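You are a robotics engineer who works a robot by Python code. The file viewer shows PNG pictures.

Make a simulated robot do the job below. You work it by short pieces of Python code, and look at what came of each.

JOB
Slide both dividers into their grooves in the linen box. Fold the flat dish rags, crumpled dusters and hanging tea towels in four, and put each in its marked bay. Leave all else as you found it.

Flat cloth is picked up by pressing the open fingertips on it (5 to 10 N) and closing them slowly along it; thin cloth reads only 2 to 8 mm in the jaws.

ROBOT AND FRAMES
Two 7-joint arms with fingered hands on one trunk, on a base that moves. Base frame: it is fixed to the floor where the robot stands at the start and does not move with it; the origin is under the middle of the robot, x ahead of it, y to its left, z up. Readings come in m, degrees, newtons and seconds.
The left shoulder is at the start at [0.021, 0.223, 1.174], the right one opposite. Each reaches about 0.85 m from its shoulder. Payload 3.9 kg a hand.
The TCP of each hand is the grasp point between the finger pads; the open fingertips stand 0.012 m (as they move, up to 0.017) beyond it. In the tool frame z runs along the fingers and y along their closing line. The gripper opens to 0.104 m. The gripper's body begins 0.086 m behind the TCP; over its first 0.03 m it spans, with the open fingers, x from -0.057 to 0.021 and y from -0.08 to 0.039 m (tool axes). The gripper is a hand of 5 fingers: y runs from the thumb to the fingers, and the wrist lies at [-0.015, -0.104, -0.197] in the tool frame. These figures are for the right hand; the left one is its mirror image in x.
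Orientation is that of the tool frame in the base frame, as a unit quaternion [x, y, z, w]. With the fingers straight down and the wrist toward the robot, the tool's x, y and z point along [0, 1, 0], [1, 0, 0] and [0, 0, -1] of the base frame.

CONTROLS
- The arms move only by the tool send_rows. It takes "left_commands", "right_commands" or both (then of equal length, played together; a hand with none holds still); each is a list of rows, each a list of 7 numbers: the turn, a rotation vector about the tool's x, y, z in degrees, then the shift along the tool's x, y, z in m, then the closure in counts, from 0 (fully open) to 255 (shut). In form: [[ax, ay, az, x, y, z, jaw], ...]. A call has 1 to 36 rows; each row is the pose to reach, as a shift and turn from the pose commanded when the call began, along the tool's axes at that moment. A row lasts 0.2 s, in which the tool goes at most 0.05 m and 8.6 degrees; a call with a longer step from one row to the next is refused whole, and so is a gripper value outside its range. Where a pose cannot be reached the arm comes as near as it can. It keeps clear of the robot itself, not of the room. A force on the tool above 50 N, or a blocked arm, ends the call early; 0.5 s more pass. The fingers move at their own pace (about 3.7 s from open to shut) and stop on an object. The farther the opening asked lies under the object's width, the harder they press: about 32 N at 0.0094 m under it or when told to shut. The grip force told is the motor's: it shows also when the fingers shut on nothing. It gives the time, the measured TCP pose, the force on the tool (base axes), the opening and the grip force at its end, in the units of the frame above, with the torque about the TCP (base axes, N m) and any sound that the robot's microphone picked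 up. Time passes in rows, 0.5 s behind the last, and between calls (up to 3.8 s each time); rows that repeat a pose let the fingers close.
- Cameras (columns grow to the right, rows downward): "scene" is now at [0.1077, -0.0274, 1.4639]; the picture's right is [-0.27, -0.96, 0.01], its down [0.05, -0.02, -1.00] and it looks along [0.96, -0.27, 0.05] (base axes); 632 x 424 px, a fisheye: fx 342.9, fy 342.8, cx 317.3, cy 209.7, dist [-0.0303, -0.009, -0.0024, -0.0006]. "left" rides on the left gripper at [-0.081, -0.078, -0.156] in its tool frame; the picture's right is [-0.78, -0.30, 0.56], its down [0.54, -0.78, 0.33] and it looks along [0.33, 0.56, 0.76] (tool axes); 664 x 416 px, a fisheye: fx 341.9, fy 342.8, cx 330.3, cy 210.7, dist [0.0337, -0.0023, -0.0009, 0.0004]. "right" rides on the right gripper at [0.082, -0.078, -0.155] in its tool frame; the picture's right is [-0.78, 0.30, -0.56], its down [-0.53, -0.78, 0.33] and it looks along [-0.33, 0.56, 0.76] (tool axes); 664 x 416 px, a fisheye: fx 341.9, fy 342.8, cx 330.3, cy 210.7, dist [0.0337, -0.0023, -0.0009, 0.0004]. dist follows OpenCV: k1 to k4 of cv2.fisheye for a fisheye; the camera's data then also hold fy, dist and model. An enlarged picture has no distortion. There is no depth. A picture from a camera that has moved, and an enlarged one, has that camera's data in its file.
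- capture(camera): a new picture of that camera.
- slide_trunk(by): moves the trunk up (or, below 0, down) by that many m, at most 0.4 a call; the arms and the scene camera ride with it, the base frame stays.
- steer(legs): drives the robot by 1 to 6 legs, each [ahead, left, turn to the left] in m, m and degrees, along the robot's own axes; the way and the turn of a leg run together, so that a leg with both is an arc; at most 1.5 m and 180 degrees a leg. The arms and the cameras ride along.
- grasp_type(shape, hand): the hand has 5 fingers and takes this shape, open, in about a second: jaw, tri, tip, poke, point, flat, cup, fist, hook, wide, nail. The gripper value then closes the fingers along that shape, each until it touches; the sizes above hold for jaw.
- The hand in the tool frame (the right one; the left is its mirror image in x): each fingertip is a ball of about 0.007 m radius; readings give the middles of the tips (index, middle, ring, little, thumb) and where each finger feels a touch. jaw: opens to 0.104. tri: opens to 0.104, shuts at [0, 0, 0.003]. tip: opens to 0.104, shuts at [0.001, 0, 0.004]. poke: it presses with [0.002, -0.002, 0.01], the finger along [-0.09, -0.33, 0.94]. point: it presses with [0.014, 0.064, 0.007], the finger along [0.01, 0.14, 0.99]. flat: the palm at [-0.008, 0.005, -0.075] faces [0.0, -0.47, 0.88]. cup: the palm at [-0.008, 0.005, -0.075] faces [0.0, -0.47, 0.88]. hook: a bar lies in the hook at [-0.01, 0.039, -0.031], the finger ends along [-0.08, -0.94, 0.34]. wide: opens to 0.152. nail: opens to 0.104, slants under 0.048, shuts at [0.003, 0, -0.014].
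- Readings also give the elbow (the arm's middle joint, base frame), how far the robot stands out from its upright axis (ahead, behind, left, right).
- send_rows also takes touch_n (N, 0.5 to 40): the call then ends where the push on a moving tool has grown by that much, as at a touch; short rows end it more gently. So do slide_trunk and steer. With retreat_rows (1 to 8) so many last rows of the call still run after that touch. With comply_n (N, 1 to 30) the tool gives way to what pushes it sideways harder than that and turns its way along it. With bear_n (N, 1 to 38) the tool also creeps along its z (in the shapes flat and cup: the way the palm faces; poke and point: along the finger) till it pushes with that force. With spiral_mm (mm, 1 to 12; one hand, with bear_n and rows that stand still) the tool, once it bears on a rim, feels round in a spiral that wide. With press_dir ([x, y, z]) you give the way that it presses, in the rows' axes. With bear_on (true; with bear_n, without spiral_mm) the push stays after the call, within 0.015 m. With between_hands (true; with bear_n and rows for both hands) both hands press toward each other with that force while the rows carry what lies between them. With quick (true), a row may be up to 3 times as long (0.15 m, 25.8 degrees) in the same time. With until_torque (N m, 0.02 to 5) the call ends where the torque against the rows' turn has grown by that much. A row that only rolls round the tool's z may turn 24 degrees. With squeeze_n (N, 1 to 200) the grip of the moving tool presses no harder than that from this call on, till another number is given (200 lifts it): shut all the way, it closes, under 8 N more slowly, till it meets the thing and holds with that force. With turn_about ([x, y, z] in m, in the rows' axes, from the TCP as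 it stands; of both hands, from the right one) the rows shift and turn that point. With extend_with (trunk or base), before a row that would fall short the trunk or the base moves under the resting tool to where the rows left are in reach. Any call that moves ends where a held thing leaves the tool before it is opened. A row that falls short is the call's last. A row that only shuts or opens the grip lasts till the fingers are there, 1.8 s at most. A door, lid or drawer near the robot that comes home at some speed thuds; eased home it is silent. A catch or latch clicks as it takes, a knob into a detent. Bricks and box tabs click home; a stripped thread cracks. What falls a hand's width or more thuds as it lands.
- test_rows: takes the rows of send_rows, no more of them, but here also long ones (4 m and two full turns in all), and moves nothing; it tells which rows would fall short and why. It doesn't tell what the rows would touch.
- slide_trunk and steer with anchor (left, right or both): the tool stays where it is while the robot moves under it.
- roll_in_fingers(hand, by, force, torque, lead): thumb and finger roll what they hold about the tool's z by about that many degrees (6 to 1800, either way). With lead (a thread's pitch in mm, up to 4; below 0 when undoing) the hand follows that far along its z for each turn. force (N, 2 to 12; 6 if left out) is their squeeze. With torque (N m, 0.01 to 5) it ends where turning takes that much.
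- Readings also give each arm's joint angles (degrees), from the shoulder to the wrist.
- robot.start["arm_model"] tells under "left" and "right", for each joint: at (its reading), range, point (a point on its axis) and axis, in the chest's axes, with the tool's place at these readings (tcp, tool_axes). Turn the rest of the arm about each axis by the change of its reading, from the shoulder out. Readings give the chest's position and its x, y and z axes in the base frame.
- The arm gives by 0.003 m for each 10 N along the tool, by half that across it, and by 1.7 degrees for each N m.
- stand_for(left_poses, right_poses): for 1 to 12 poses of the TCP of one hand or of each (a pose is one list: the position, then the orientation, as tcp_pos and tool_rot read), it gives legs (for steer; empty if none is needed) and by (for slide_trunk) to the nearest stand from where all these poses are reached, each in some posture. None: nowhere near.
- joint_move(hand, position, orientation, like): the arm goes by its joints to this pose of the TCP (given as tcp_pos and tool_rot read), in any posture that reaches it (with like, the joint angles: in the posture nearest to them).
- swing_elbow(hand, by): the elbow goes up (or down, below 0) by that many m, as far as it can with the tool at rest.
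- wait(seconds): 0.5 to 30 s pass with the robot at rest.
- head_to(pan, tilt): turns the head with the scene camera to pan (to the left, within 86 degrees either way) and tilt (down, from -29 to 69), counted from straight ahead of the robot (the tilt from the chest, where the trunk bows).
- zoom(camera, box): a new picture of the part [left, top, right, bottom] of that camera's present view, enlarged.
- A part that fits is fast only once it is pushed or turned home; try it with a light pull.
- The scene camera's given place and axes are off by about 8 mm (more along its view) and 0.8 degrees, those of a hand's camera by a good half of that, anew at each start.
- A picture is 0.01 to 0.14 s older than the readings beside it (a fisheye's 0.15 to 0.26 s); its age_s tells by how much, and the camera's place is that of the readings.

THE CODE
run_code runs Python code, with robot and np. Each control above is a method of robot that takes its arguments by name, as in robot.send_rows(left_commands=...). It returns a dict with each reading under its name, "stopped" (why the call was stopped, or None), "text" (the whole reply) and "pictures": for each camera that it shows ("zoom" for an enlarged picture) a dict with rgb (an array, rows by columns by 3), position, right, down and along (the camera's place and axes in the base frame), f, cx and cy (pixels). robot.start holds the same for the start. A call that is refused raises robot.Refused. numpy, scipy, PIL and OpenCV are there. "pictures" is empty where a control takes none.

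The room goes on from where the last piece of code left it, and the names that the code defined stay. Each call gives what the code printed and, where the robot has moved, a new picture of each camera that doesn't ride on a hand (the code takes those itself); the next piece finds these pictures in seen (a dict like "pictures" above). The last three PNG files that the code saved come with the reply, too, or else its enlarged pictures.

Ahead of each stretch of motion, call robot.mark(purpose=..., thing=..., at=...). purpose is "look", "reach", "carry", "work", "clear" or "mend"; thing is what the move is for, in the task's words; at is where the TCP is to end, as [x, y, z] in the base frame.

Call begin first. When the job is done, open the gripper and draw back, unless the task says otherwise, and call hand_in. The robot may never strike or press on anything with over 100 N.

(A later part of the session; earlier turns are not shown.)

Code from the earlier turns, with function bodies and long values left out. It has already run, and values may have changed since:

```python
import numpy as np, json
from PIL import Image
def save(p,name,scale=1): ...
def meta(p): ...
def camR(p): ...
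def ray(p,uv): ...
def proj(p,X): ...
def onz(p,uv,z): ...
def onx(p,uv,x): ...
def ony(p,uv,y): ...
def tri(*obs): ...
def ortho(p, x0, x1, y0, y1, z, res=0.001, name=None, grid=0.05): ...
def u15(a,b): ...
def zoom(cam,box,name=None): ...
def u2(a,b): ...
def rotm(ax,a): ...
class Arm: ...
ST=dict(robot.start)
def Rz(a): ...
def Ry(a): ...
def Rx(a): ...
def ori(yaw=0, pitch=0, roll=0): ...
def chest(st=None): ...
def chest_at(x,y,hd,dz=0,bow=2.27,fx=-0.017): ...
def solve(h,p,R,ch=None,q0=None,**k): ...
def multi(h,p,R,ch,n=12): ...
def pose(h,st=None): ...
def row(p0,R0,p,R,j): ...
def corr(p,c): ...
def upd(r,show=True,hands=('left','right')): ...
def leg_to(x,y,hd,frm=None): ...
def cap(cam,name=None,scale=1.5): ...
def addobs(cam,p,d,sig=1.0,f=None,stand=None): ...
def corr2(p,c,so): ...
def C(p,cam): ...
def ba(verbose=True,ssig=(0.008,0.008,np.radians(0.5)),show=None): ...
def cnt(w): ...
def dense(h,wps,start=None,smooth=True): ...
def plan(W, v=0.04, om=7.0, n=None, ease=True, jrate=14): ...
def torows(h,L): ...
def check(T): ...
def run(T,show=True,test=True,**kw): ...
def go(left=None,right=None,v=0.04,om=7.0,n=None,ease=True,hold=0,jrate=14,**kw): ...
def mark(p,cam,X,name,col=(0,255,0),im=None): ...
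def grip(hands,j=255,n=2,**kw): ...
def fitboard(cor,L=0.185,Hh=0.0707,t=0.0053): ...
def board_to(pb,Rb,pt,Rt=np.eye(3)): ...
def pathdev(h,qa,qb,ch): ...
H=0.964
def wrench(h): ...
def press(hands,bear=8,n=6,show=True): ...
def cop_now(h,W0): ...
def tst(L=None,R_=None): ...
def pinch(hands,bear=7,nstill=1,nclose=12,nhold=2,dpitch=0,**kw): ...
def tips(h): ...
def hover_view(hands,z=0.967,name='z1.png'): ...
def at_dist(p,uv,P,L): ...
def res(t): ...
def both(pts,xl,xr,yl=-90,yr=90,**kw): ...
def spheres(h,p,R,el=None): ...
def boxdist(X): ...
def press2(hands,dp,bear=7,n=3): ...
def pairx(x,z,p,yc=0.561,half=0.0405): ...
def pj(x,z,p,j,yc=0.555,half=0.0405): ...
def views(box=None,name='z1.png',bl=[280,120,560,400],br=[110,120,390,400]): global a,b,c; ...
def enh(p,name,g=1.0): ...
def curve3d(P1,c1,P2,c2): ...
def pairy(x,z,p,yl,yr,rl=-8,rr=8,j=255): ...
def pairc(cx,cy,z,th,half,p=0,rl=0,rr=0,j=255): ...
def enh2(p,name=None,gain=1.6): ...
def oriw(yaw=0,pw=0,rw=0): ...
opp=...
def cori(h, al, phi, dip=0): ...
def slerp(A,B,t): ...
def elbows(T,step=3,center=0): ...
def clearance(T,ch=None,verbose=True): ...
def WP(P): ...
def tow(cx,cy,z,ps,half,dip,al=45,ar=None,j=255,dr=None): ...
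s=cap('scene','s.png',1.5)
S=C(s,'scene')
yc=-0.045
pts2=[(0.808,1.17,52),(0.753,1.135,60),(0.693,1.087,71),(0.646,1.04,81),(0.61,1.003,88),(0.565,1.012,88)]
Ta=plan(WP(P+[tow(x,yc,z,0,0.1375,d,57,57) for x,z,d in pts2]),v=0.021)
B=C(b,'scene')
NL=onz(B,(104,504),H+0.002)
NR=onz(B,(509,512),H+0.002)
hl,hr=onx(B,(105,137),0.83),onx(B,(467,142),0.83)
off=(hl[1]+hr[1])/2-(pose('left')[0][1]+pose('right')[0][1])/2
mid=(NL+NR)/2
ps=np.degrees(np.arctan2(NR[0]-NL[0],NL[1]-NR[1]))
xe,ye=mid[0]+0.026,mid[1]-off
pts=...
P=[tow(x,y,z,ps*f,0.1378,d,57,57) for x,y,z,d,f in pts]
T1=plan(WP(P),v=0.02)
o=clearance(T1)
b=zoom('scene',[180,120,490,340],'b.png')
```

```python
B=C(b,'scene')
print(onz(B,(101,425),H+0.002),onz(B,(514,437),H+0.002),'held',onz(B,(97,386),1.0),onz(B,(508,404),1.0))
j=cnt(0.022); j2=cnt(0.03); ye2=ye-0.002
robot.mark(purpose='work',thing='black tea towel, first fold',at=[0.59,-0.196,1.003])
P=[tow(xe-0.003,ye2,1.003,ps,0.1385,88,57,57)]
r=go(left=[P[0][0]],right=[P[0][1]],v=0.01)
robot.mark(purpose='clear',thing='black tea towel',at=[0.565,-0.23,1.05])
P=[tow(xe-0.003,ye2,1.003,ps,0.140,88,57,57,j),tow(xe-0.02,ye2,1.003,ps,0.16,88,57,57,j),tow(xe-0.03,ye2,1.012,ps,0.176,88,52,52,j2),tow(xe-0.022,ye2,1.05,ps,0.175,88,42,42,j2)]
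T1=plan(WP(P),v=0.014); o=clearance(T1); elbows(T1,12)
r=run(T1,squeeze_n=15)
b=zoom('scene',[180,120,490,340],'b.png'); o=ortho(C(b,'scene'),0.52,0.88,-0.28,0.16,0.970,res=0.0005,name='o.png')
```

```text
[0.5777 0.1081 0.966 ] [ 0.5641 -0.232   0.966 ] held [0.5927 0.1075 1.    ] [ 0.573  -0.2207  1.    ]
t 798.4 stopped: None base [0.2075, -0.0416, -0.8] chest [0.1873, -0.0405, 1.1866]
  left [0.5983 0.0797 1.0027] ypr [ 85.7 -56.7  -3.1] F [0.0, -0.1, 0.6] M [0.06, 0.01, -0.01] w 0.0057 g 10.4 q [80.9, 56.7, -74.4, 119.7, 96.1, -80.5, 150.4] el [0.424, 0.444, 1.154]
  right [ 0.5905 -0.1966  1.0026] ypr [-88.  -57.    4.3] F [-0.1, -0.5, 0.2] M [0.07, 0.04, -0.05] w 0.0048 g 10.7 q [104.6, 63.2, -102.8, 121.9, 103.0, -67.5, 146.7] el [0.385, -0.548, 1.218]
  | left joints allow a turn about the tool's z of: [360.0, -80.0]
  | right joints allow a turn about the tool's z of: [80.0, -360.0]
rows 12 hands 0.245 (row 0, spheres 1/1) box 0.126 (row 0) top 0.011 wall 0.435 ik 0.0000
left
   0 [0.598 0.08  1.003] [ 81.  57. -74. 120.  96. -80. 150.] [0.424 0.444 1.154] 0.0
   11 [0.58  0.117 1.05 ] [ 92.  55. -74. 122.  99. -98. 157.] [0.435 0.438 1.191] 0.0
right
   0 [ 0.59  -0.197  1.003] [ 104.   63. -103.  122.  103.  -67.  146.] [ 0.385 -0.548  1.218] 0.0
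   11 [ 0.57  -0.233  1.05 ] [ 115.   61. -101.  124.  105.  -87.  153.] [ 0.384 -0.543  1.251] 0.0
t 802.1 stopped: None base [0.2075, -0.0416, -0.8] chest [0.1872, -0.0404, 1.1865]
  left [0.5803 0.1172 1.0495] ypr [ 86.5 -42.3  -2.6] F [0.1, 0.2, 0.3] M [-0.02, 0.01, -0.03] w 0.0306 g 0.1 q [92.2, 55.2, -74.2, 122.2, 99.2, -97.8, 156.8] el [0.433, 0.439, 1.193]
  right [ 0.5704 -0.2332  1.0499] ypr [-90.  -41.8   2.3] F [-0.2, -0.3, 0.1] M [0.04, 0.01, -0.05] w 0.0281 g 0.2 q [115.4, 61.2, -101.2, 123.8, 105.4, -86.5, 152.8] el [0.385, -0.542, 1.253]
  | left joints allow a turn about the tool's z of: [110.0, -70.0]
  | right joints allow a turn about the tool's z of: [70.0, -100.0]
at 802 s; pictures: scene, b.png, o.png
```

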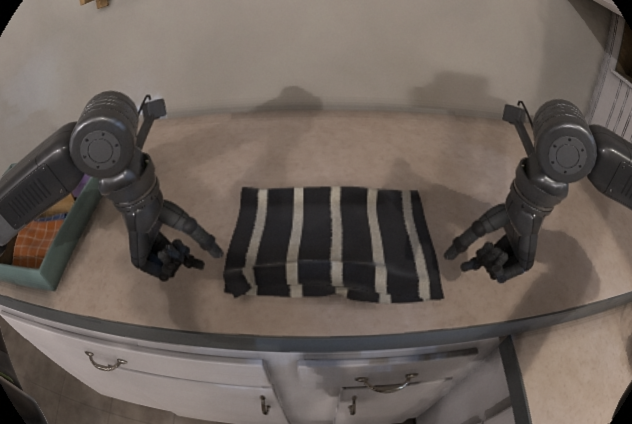

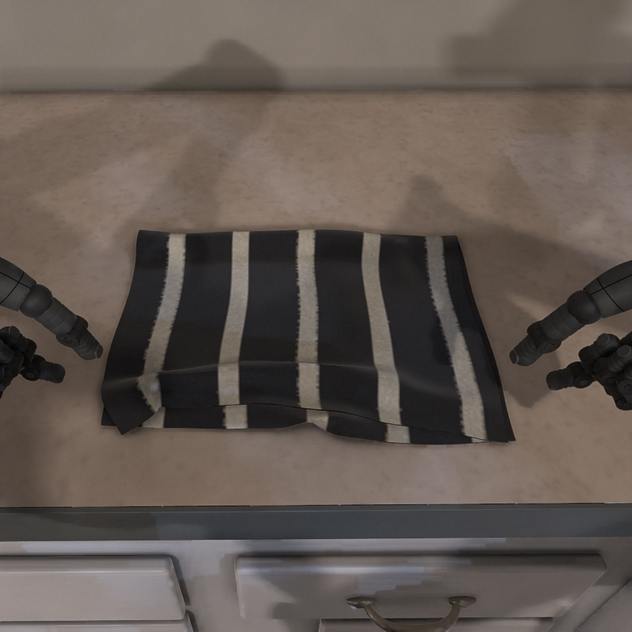

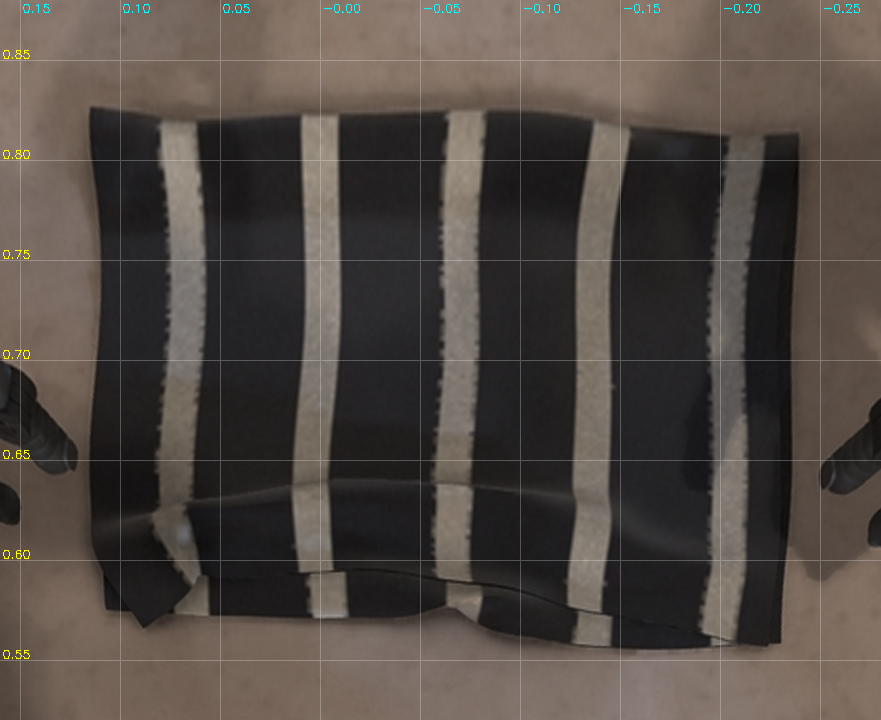

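```python
a=zoom('left',[330,130,664,416]); c=zoom('right',[0,130,334,416]); Image.fromarray(np.hstack([enh(a,None),enh(c,None)])).save('z1.png')
b2=zoom('scene',[215,235,345,315]); enh(b2,'b.png')
```

```text
at 802 s; pictures: z1.png, b.png
```

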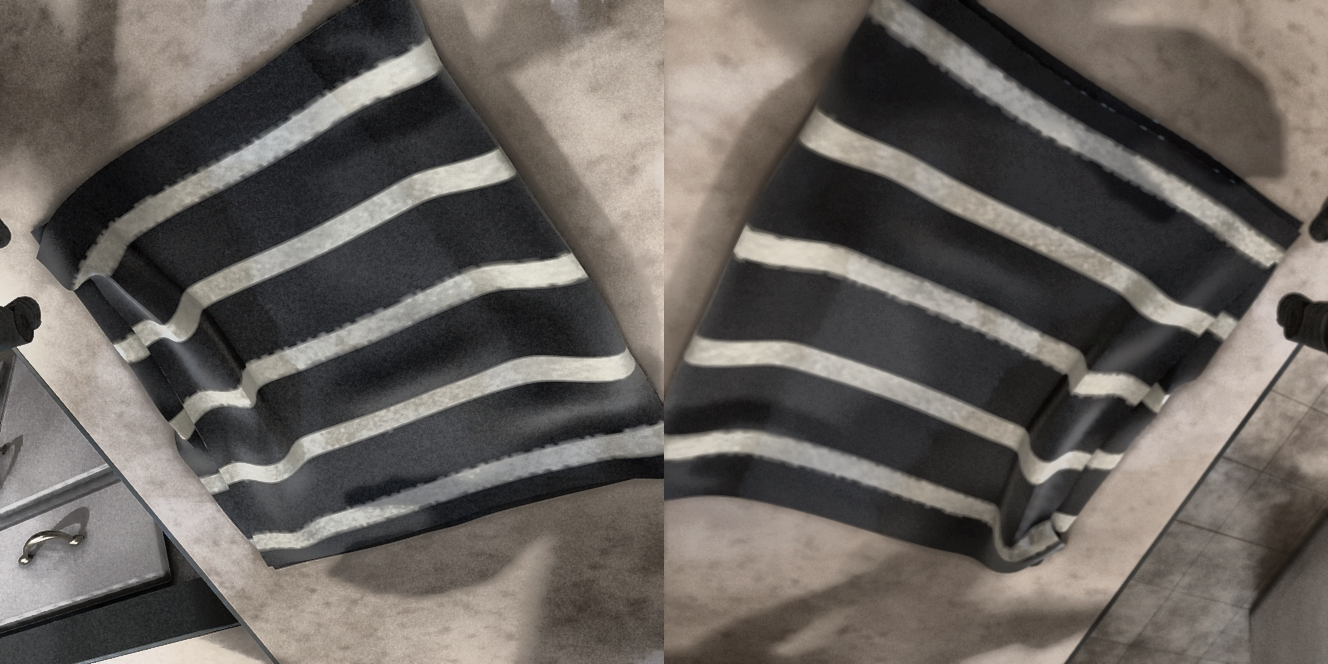

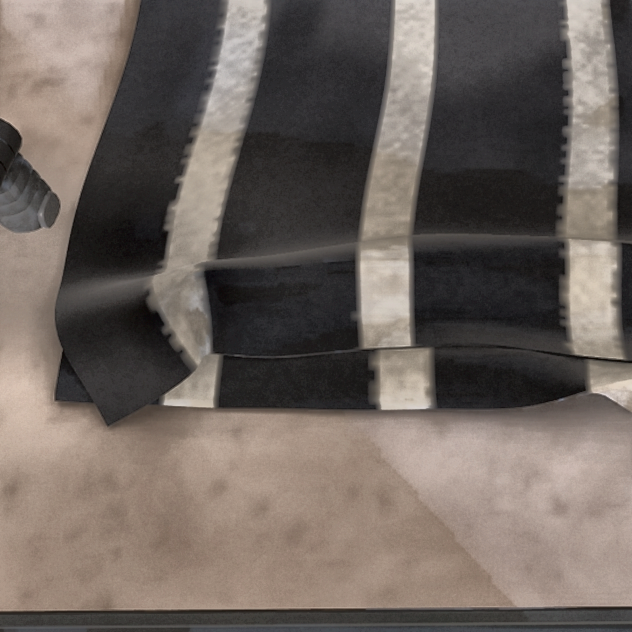

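```python
A=C(a,'left');Rr=C(c,'right');B=C(b,'scene')
ub=[(306,330),(307,360),(308,375),(309,392),(310,407)]
# centre stripe, seen from both sides
for uv in[(300,358),(262,368),(250,385),(240,398),(215,400),(192,412)]: print('L',ony(A,uv,-0.068).round(3))
for uv in[(1020,333),(1070,358),(1080,378),(1092,386),(1120,385),(1146,396)]: print('R',ony(Rr,(uv[0]-664,uv[1]),-0.068).round(3))
print(onz(B,(136,232),0.979),onz(B,(457,237),0.979),onz(B,(305,230),0.985))
```

```text
L [ 0.669 -0.068  0.967]
L [ 0.645 -0.068  0.961]
L [ 0.632 -0.068  0.97 ]
L [ 0.622 -0.068  0.977]
L [ 0.606 -0.068  0.97 ]
L [ 0.587 -0.068  0.971]
R [ 0.677 -0.068  0.967]
R [ 0.642 -0.068  0.971]
R [ 0.63  -0.068  0.983]
R [ 0.621 -0.068  0.986]
R [ 0.605 -0.068  0.976]
R [ 0.586 -0.068  0.977]
[0.8116 0.1145 0.979 ] [ 0.7994 -0.2352  0.979 ] [ 0.8058 -0.0707  0.985 ]
at 802 s; pictures: none, as the robot has not moved
```

```python
j=cnt(0.065)
RL=ori(-90.5,-0.4,7); RR=ori(89.5,-0.5,0)
GL=np.array([0.784,-0.0612]); GR=np.array([0.618,-0.060])
W={'left':[((0.63,0.125,1.075),ori(45,-20,-8),cnt(0.045)),((0.715,0.085,1.07),ori(0,-5,-6),j),((0.785,-0.005,1.05),ori(-55,0,4),j),((*GL,1.015),RL,j),((*GL,0.989),RL,j)],
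   'right':[((0.59,-0.235,1.07),ori(-45,-20,8),cnt(0.045)),((0.60,-0.21,1.07),ori(0,-5,6),j),((0.612,-0.13,1.05),ori(55,0,2),j),((GR[0]+0.009,GR[1],1.005),RR,j),((*GR,0.985),RR,j)]}
T=plan(W); o=clearance(T); elbows(T,16)
assert o[:,0].min()>0.015 and o[:,3].min()>0.02
robot.mark(purpose='reach',thing='black tea towel, middle line of the half',at=[GR[0],GR[1],0.979])
n1=26
r=run({h:T[h][:n1] for h in T},show=False); r=run({h:T[h][n1:] for h in T}); hv=hover_view(['left','right'],z=0.969)
```

```text
rows 32 hands 0.046 (row 31, spheres 11/6) box 0.154 (row 0) top 0.046 wall 0.295 ik 0.0000
left
   0 [0.582 0.119 1.052] [ 93.  54. -74. 122.  99. -99. 155.] [0.436 0.437 1.194] 0.0
   16 [0.726 0.076 1.069] [ 96.  40. -80. 103.  70. -80.  59.] [0.492 0.377 1.207] 0.0
   31 [ 0.784 -0.061  0.989] [ 84.  14. -74.  60.  99. -68. -51.] [0.549 0.24  1.148] 0.0
right
   0 [ 0.572 -0.234  1.052] [ 116.   60. -101.  123.  105.  -87.  151.] [ 0.388 -0.539  1.255] 0.0
   16 [ 0.601 -0.204  1.07 ] [116.  57. -99. 130.  78. -73.  71.] [ 0.401 -0.529  1.263] 0.0
   31 [ 0.618 -0.06   0.985] [ 95.  35. -94. 104. 107. -53. -26.] [ 0.503 -0.437  1.199] 0.0
t 810.4 stopped: None base [0.2075, -0.0416, -0.8] chest [0.1889, -0.0408, 1.1868]
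  left [ 0.7834 -0.0605  0.9897] ypr [-90.3  -0.4   6.9] F [0.2, -0.1, -0.2] M [-0.01, 0.01, -0.01] w 0.0642 g 0.0 q [85.3, 14.7, -76.3, 61.5, 100.9, -67.3, -50.1] el [0.549, 0.245, 1.154]
  right [ 0.6181 -0.06    0.9851] ypr [89.4 -0.5  0.1] F [-0.1, -0.1, 0.3] M [-0.01, -0.03, -0.04] w 0.0664 g 0.1 q [94.4, 35.0, -93.6, 104.5, 106.5, -53.6, -25.7] el [0.503, -0.437, 1.198]
  | left joints allow a turn about the tool's z of: [30.0, -100.0]
  | right joints allow a turn about the tool's z of: [180.0, -100.0]
left tips on top [[0.7841, -0.0994], [0.7841, -0.0194]]
right tips on top [[0.6182, -0.0209], [0.6179, -0.1003]]
at 810 s; pictures: scene, z1.png
```

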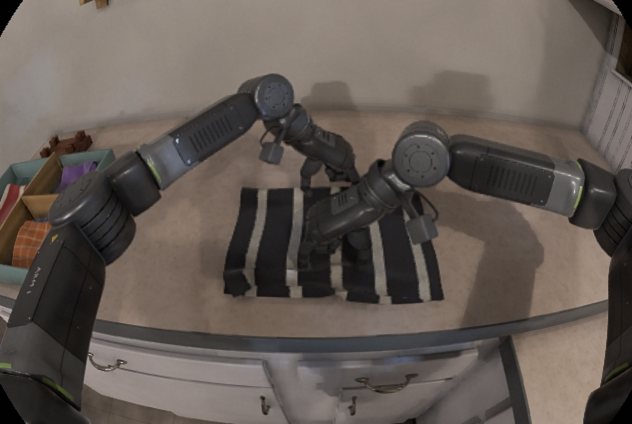

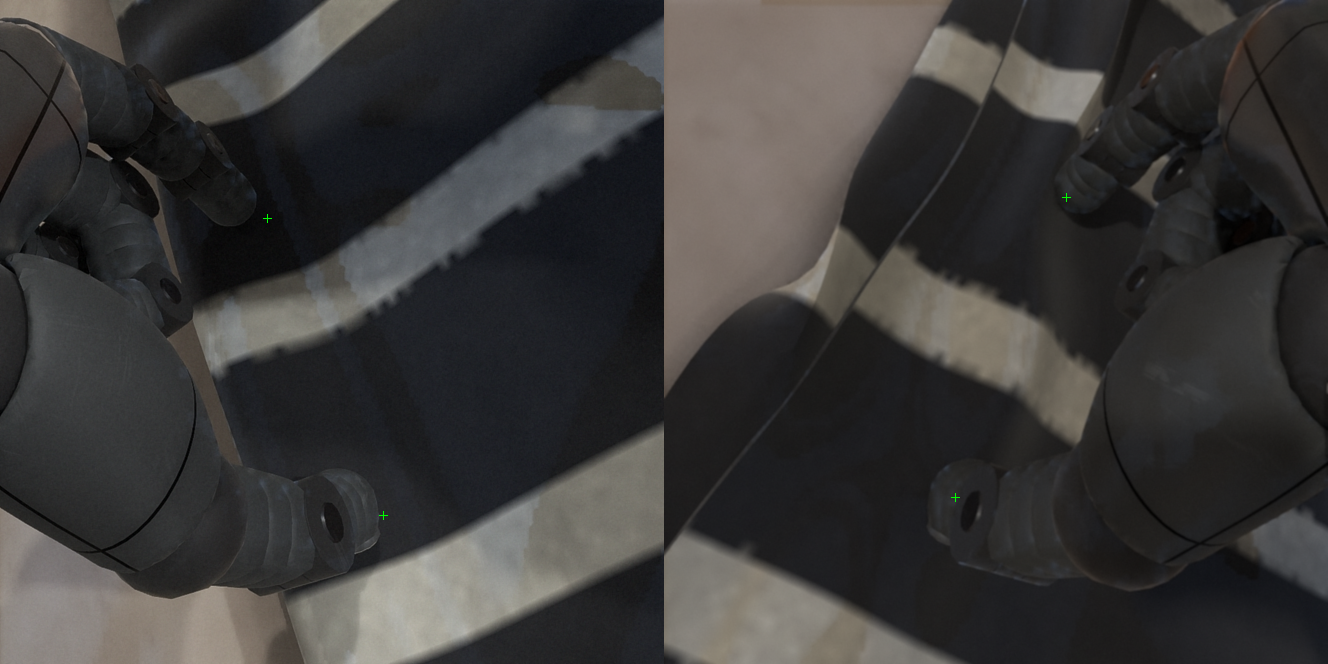

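```python
W0={h:wrench(h) for h in('left','right')}
robot.mark(purpose='work',thing='black tea towel, second fold',at=[GR[0],GR[1],0.978])
press2(['left','right'],{'left':0,'right':0},bear=8,n=7)
```

```text
t 811.9 stopped: None base [0.2075, -0.0416, -0.8] chest [0.1867, -0.0408, 1.1869]
  left [ 0.7847 -0.0618  0.978 ] ypr [-90.3  -0.    7. ] F [-1.7, 0.5, 9.1] M [-0.03, 0.05, -0.03] w 0.0639 g 0.0 q [83.9, 14.2, -76.1, 60.2, 100.6, -66.4, -51.5] el [0.548, 0.241, 1.147]
  right [ 0.6183 -0.0596  0.9786] ypr [89.4  0.  -0.1] F [0.8, -0.9, 8.1] M [0.13, -0.02, -0.04] w 0.0657 g 0.0 q [93.3, 35.1, -93.7, 104.2, 105.9, -52.8, -26.3] el [0.503, -0.438, 1.192]
  | left_mean force: [-0.23, 0.05, 2.71]
  | right_mean force: [-0.09, -0.64, 5.06]
  | left joints allow a turn about the tool's z of: [30.0, -100.0]
  | right joints allow a turn about the tool's z of: [180.0, -160.0]
left F [-1.9  0.6  9.3] cop [-0.0043  0.0022]
right F [ 0.9 -0.8  7.8] cop [0.0015 0.0179]
at 812 s; pictures: scene
```

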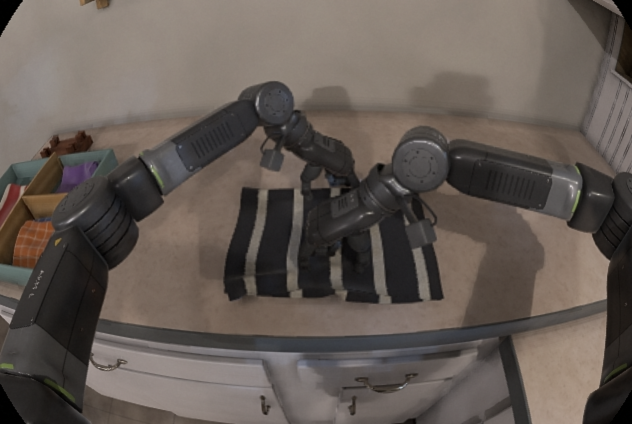

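```python
r=pinch(['left','right'],bear=8,nstill=1,nclose=12,nhold=2,dpitch={'left':0.0,'right':0.35},squeeze_n=15)
views(); Image.fromarray(np.hstack([enh(a,None),enh(c,None)])).save('z0.png')
ok=all(0.003<ST[h+'_gripper_width']<0.022 for h in('left','right')) and not r['stopped']
if ok:
    pl_,pr_=pose('left')[0],pose('right')[0]; cc=(pl_+pr_)/2; hf=np.linalg.norm(pl_-pr_)/2+0.0005; print(cc,hf)
    P=[opp(cc[0],cc[1],1.05,0,hf,0,7),opp(cc[0],cc[1]+0.008,1.14,0,hf,0,8),opp(cc[0],cc[1]+0.032,1.21,0,hf,0,10)]
    T=plan(WP(P),v=0.026); o=clearance(T); r=run(T)
views([220,60,430,280],bl=[260,60,660,416],br=[10,100,410,416]); Image.fromarray(np.hstack([enh(a,None),enh(c,None)])).save('z1.png'); enh(b,'b.png')
```

```text
t 819.2 stopped: None base [0.2075, -0.0416, -0.8] chest [0.1875, -0.0409, 1.1869]
  left [ 0.7862 -0.0624  0.9775] ypr [-90.4   0.1   7.1] F [0.9, -0.8, 8.8] M [-0.08, 0.03, -0.03] w 0.0125 g 15.0 q [83.8, 14.1, -75.9, 60.0, 100.3, -66.4, -51.6] el [0.549, 0.241, 1.146]
  right [ 0.6188 -0.0594  0.9773] ypr [89.2  0.3 -0.2] F [1.4, 0.1, 8.8] M [0.0, -0.01, -0.07] w 0.0118 g 14.9 q [93.0, 35.2, -93.5, 104.4, 105.5, -52.5, -26.2] el [0.502, -0.438, 1.191]
  | left_mean force: [0.04, 0.0, 7.76]
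  | right_mean force: [-0.04, -0.22, 7.71]
  | left joints allow a turn about the tool's z of: [30.0, -100.0]
  | right joints allow a turn about the tool's z of: [210.0, -160.0]
left tips [-0.0025, 0.0091, 0.0018] [-0.0012, -0.0069, 0.0006]
right tips [0.0021, 0.0074, 0.0021] [0.0008, -0.0071, 0.0016]
[ 0.7025 -0.0609  0.9774] 0.08421349950874112
rows 11 hands 0.039 (row 10, spheres 11/6) box 0.203 (row 0) top 0.049 wall 0.302 ik 0.0000
t 822.0 stopped: None base [0.2075, -0.0416, -0.8] chest [0.1891, -0.0405, 1.1862]
  left [ 0.7859 -0.0287  1.205 ] ypr [-89.8  -0.7   9.8] F [0.0, -0.3, -0.4] M [0.01, 0.03, -0.02] w 0.0123 g 14.0 q [105.4, 11.8, -68.4, 49.4, 106.3, -86.1, -49.3] el [0.542, 0.229, 1.269]
  right [ 0.6172 -0.0273  1.2064] ypr [90.1 -0.2  0. ] F [0.1, -0.3, -0.2] M [0.02, -0.03, -0.06] w 0.0113 g 14.9 q [113.4, 25.1, -80.0, 88.6, 123.5, -74.5, -21.6] el [0.506, -0.387, 1.301]
  | left joints allow a turn about the tool's z of: [20.0, -90.0]
  | right joints allow a turn about the tool's z of: [180.0, -70.0]
at 823 s; pictures: scene, z0.png, z1.png, b.png
```

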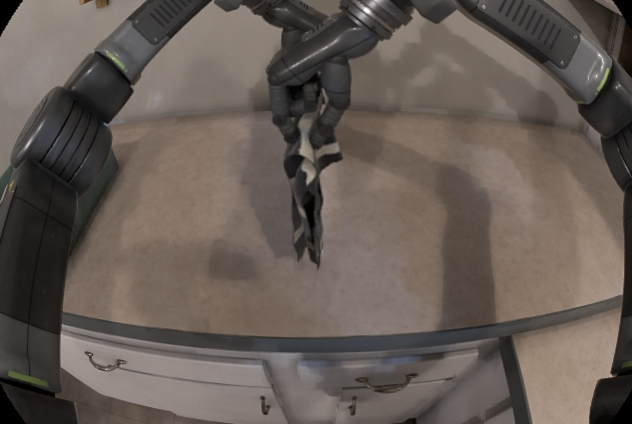

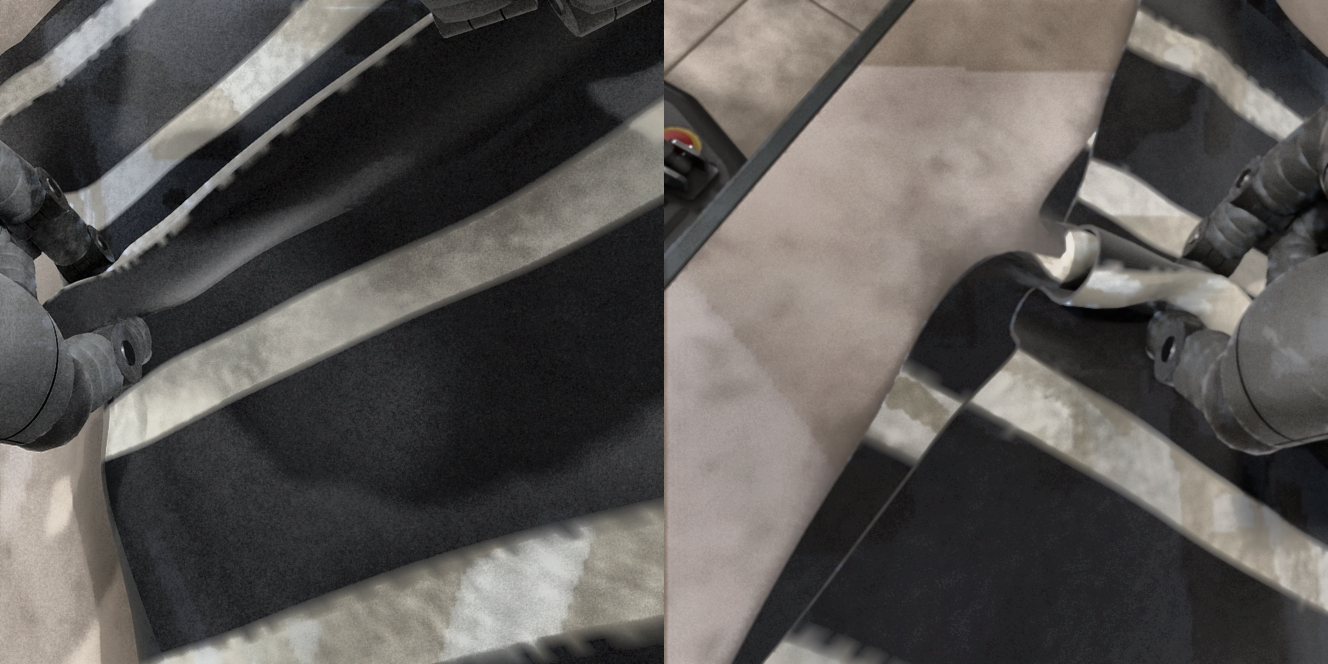

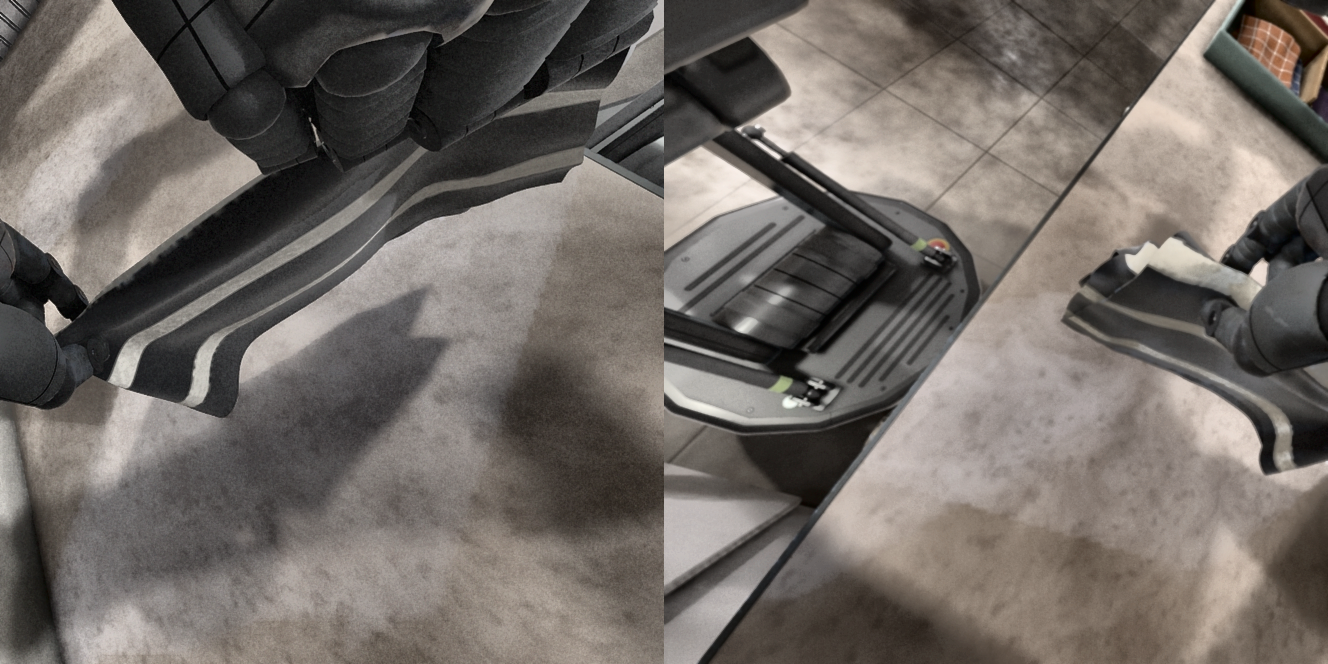

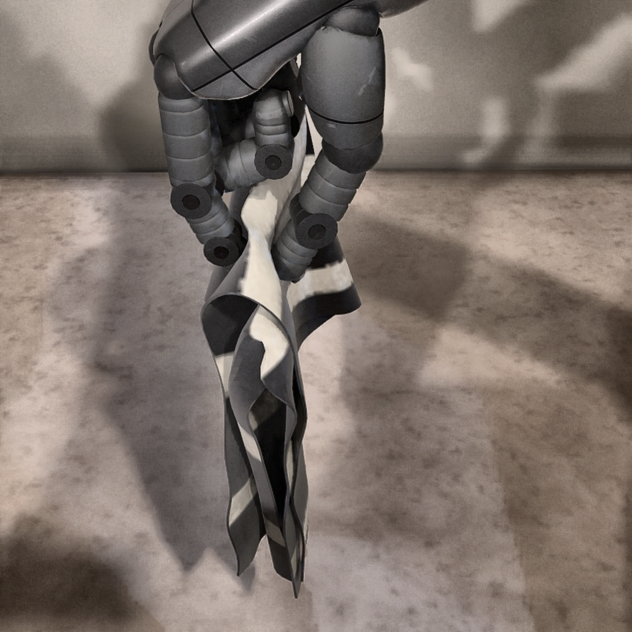

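```python
B=C(b,'scene');A=C(a,'left');Rr=C(c,'right')
low=[tri((B,(296,598)),(Rr,(1063-664,320))),tri((B,(359,305)),(Rr,(1268-664,474)))]; print(low)
assert min(l[0][2] for l in low)>1.04
robot.mark(purpose='carry',thing='black tea towel to the TEA TOWELS bay',at=[0.644,0.82,1.034])
r=upd(robot.steer(legs=[leg_to(0.208,0.592,0)]))
pl_,pr_=pose('left')[0],pose('right')[0]; cc=(pl_+pr_)/2; print(cc)
pts=[(0.71,cc[1]+0.003,1.177,0),(0.72,0.648,1.16,0),(0.726,0.70,1.137,3),(0.728,0.75,1.104,7),(0.728,0.79,1.069,12),(0.728,0.82,1.034,16)]
P=[opp(x,y,z,0,hf,p,9) for x,y,z,p in pts]
T=plan(WP(P),v=0.022); o=clearance(T); assert o[:,3].min()>0.012 and o[:,0].min()>0.015
r=run(T)
views([140,110,330,290],bl=[260,60,660,416],br=[10,100,410,416]); Image.fromarray(np.hstack([enh(a,None),enh(c,None)])).save('z1.png'); enh(b,'b.png')
```

```text
[(array([ 0.5653, -0.0392,  1.0463]), [0.0012, 0.0012]), (array([ 0.7908, -0.0825,  1.0602]), [0.0013, 0.0013])]
t 827.0 stopped: None base [0.2035, 0.5935, 0.5] chest [0.1857, 0.592, 1.1863]
  left [0.7829 0.6129 1.2048] ypr [-88.9  -0.4  10.2] F [0.2, -0.1, -0.3] M [0.0, 0.05, -0.04] w 0.0123 g 15.4 q [105.2, 12.2, -68.3, 50.1, 106.1, -85.5, -49.2] el [0.534, 0.87, 1.268]
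  right [0.6141 0.6117 1.2058] ypr [91.  -0.2  0. ] F [0.1, 0.0, 0.0] M [-0.03, -0.01, -0.03] w 0.0111 g 15.0 q [113.3, 25.2, -80.0, 88.5, 123.4, -74.5, -21.7] el [0.508, 0.251, 1.301]
[0.6985 0.6123 1.2053]
rows 15 hands 0.039 (row 0, spheres 11/6) box 0.028 (row 14) top 0.082 wall 0.278 ik 0.0000
t 831.7 stopped: None base [0.2035, 0.5935, 0.5] chest [0.1858, 0.5958, 1.186]
  left [0.8113 0.8205 1.0342] ypr [-90.1  15.8   8.8] F [0.2, 0.1, 0.0] M [-0.01, 0.02, -0.04] w 0.009 g 15.1 q [80.8, 34.6, -57.7, 47.4, 116.1, -84.9, -81.4] el [0.496, 0.991, 1.142]
  right [0.643  0.8214 1.0346] ypr [ 90.  -15.7  -0.2] F [-0.2, -0.4, -0.1] M [0.03, -0.06, -0.05] w 0.0093 g 15.1 q [103.0, -19.4, -93.9, 47.9, 111.0, -71.7, -23.9] el [0.521, 0.5, 1.243]
  | left joints allow a turn about the tool's z of: [20.0, -90.0]
  | right joints allow a turn about the tool's z of: [40.0, -10.0]
at 833 s; pictures: scene, z1.png, b.png
```

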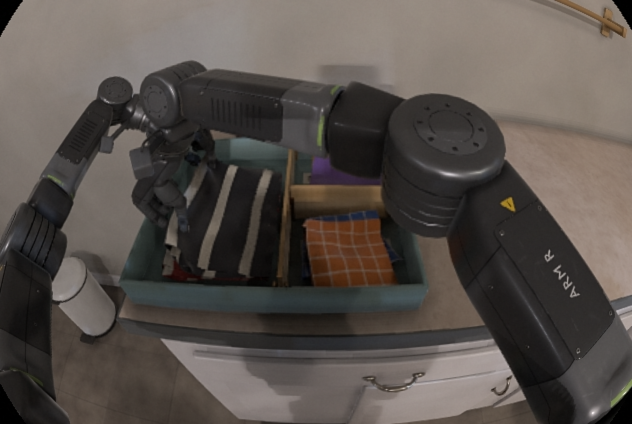

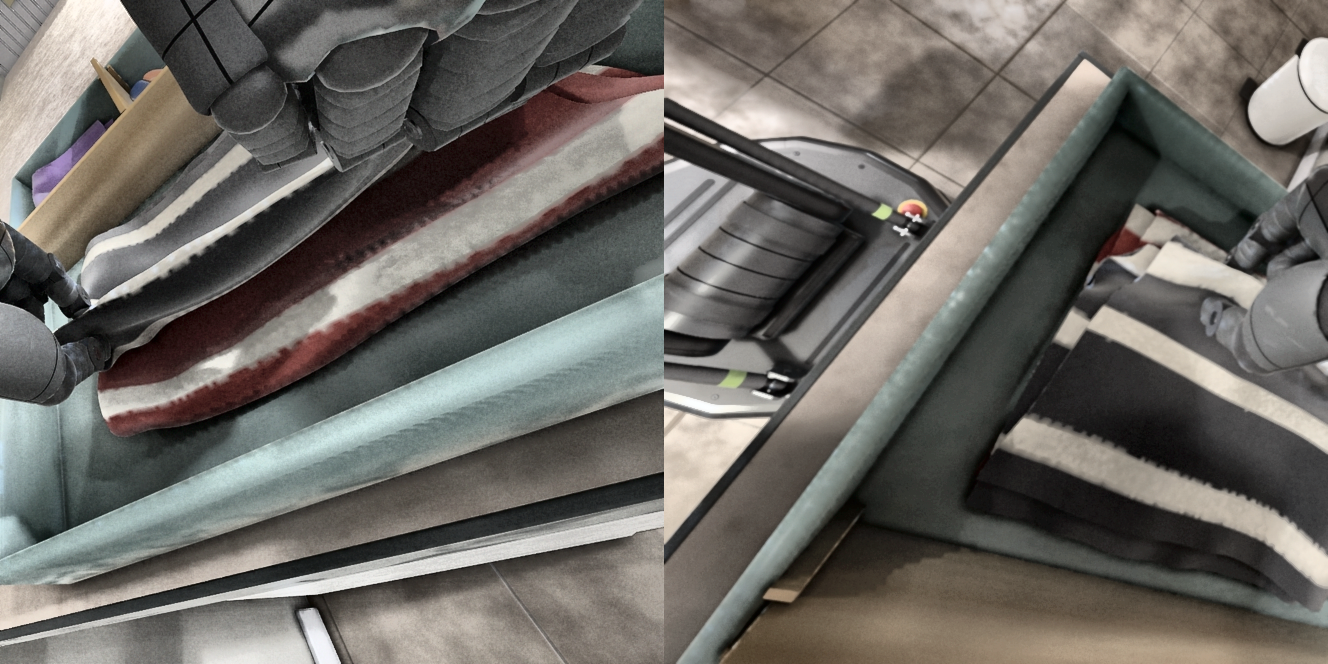

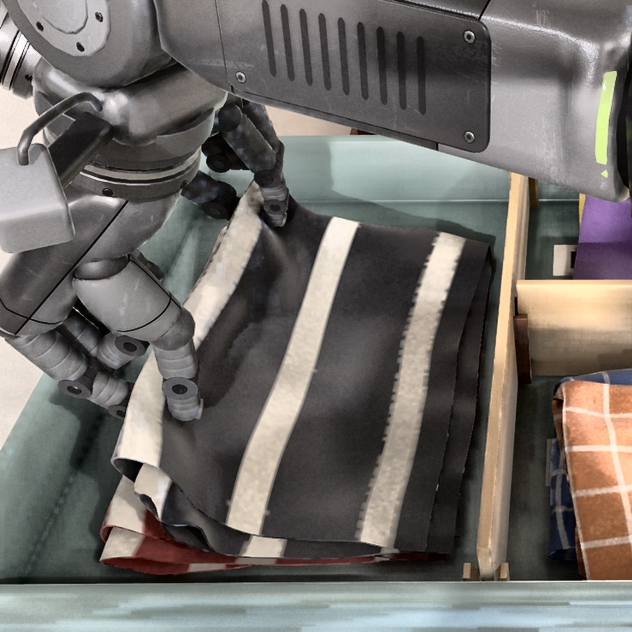

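```python
robot.mark(purpose='clear',thing='black tea towel',at=[0.644,0.825,1.12])
P=[opp(0.728,y,z,0,hf,p,9,0,cnt(w)) for y,z,p,w in[(0.822,1.034,16,0.016),(0.830,1.042,16,0.036),(0.836,1.066,14,0.038),(0.825,1.12,8,0.038)]]
T=plan(WP(P),v=0.018); o=clearance(T); assert o[:,3].min()>0.012
r=run(T)
views([140,110,440,310],bl=[260,60,660,416],br=[10,100,410,416]); Image.fromarray(np.hstack([enh(a,None),enh(c,None)])).save('z1.png'); o=ortho(C(b,'scene'),0.53,0.93,0.44,0.92,0.995,res=0.0005,name='o.png')
```

```text
rows 13 hands 0.041 (row 1, spheres 11/6) box 0.027 (row 3) top 0.082 wall 0.278 ik 0.0019
t 836.2 stopped: None base [0.2035, 0.5935, 0.5] chest [0.1857, 0.5956, 1.1861]
  left [0.8118 0.8255 1.1197] ypr [-89.7   8.4   9. ] F [0.1, 0.0, 0.0] M [0.0, 0.01, -0.02] w 0.0364 g 0.0 q [93.2, 31.9, -61.8, 44.1, 112.2, -91.7, -75.0] el [0.507, 0.977, 1.202]
  right [0.6437 0.8247 1.1207] ypr [90.2 -8.1  0.1] F [-0.2, -0.1, 0.1] M [0.0, -0.04, -0.05] w 0.0375 g 0.1 q [109.1, -15.9, -87.2, 48.5, 115.7, -72.9, -24.6] el [0.519, 0.482, 1.278]
  | left joints allow a turn about the tool's z of: [20.0, -90.0]
  | right joints allow a turn about the tool's z of: [50.0, -10.0]
at 836 s; pictures: scene, b.png, z1.png, o.png
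```

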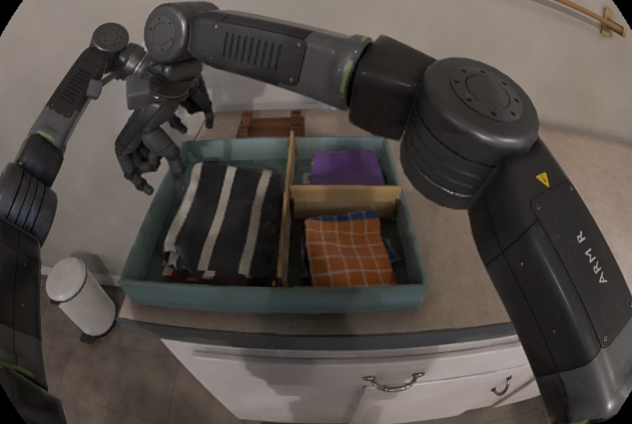

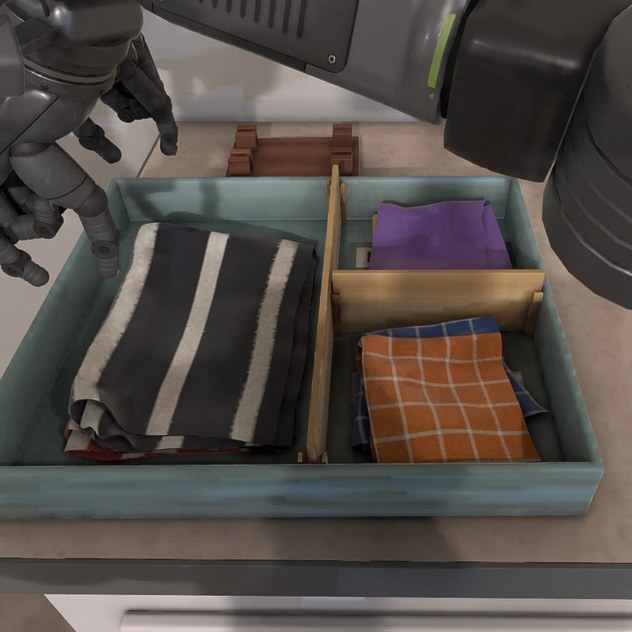

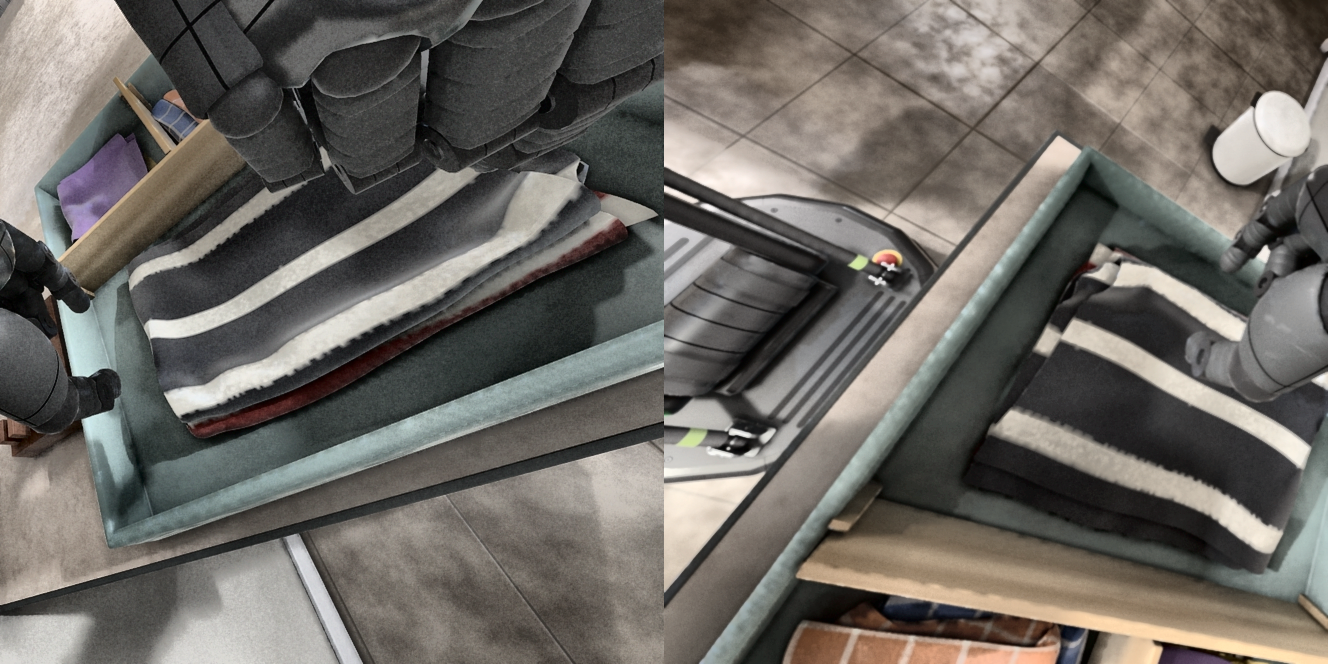

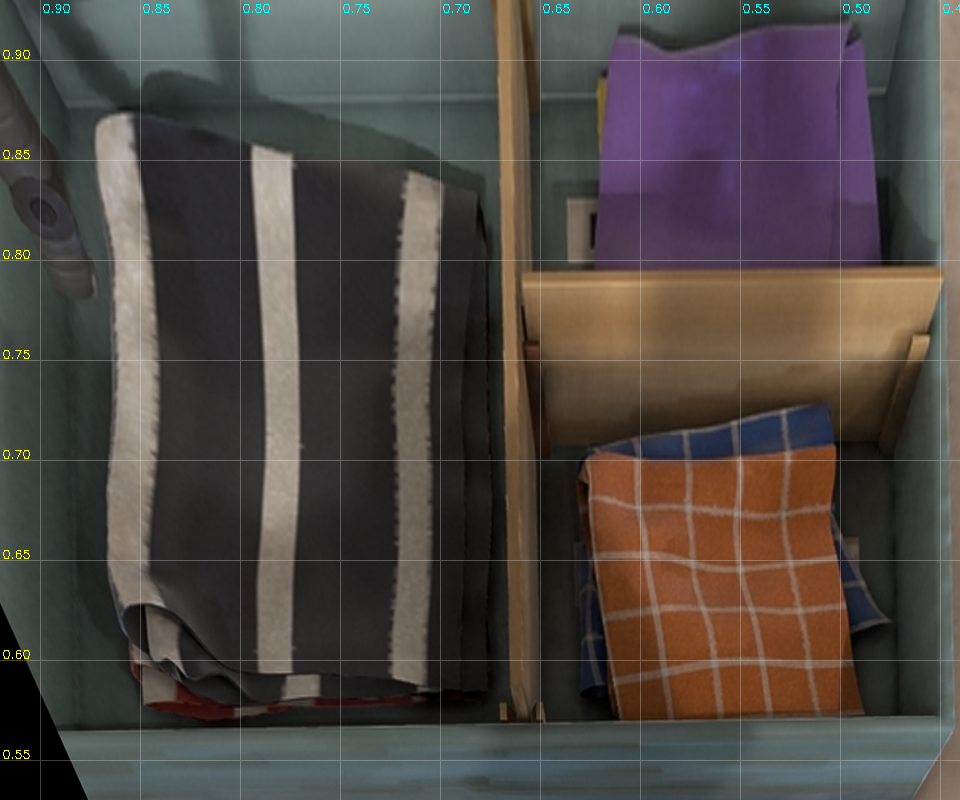

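```python
robot.mark(purpose='clear',thing='linen box',at=[0.62,0.42,1.17])
W={'left':[((0.76,0.80,1.17),ori(-50,3,0),cnt(0.06)),((0.63,0.73,1.18),ori(0,-5,-5),cnt(0.1))],'right':[((0.62,0.64,1.17),ori(55,-3,3),cnt(0.06)),((0.61,0.41,1.18),ori(5,-5,5),cnt(0.1))]}
T=plan(W); o=clearance(T); elbows(T,8); assert o[:,0].min()>0.02 and o[:,3].min()>0.05
r=run(T)
a=cap('left','l.png',2); c=cap('right','r.png',2); b=zoom('scene',[280,190,430,310],'b.png')
```

```text
rows 15 hands 0.048 (row 0, spheres 11/6) box 0.106 (row 0) top 0.181 wall 0.280 ik 0.0000
left
   0 [0.809 0.824 1.125] [ 93.  33. -62.  47. 112. -90. -71.] [0.506 0.985 1.201] 0.0
   8 [0.729 0.784 1.175] [103.  47. -72.  91.  93. -79.  12.] [0.455 1.047 1.235] 0.0
   14 [0.63 0.73 1.18] [113.  43. -76. 113.  86. -95.  71.] [0.455 1.032 1.278] 0.0
right
   0 [0.641 0.811 1.126] [110. -12. -88.  55. 115. -71. -20.] [0.527 0.462 1.284] 0.0
   8 [0.616 0.57  1.175] [127.  35. -97. 108. 105. -64.  37.] [0.458 0.205 1.346] 0.0
   14 [0.61 0.41 1.18] [ 138.   56. -105.  118.   99.  -78.   60.] [0.372 0.116 1.327] 0.0
t 840.8 stopped: None base [0.2035, 0.5935, 0.5] chest [0.184, 0.5929, 1.1858]
  left [0.6296 0.7292 1.1792] ypr [-0.  -4.7 -4.5] F [0.5, 0.0, 0.0] M [0.01, 0.06, -0.01] w 0.0914 g 0.1 q [112.5, 43.7, -76.2, 113.4, 85.8, -94.8, 70.9] el [0.452, 1.03, 1.278]
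  right [0.609  0.4103 1.1803] ypr [ 4.8 -5.2  4.9] F [-0.1, -0.3, 0.0] M [0.03, -0.01, -0.02] w 0.0954 g 0.0 q [139.0, 54.6, -106.4, 117.9, 99.2, -77.2, 60.4] el [0.371, 0.116, 1.332]
  | left joints allow a turn about the tool's z of: [160.0, -130.0]
  | right joints allow a turn about the tool's z of: [140.0, -160.0]
at 842 s; pictures: scene, l.png, r.png, b.png
```

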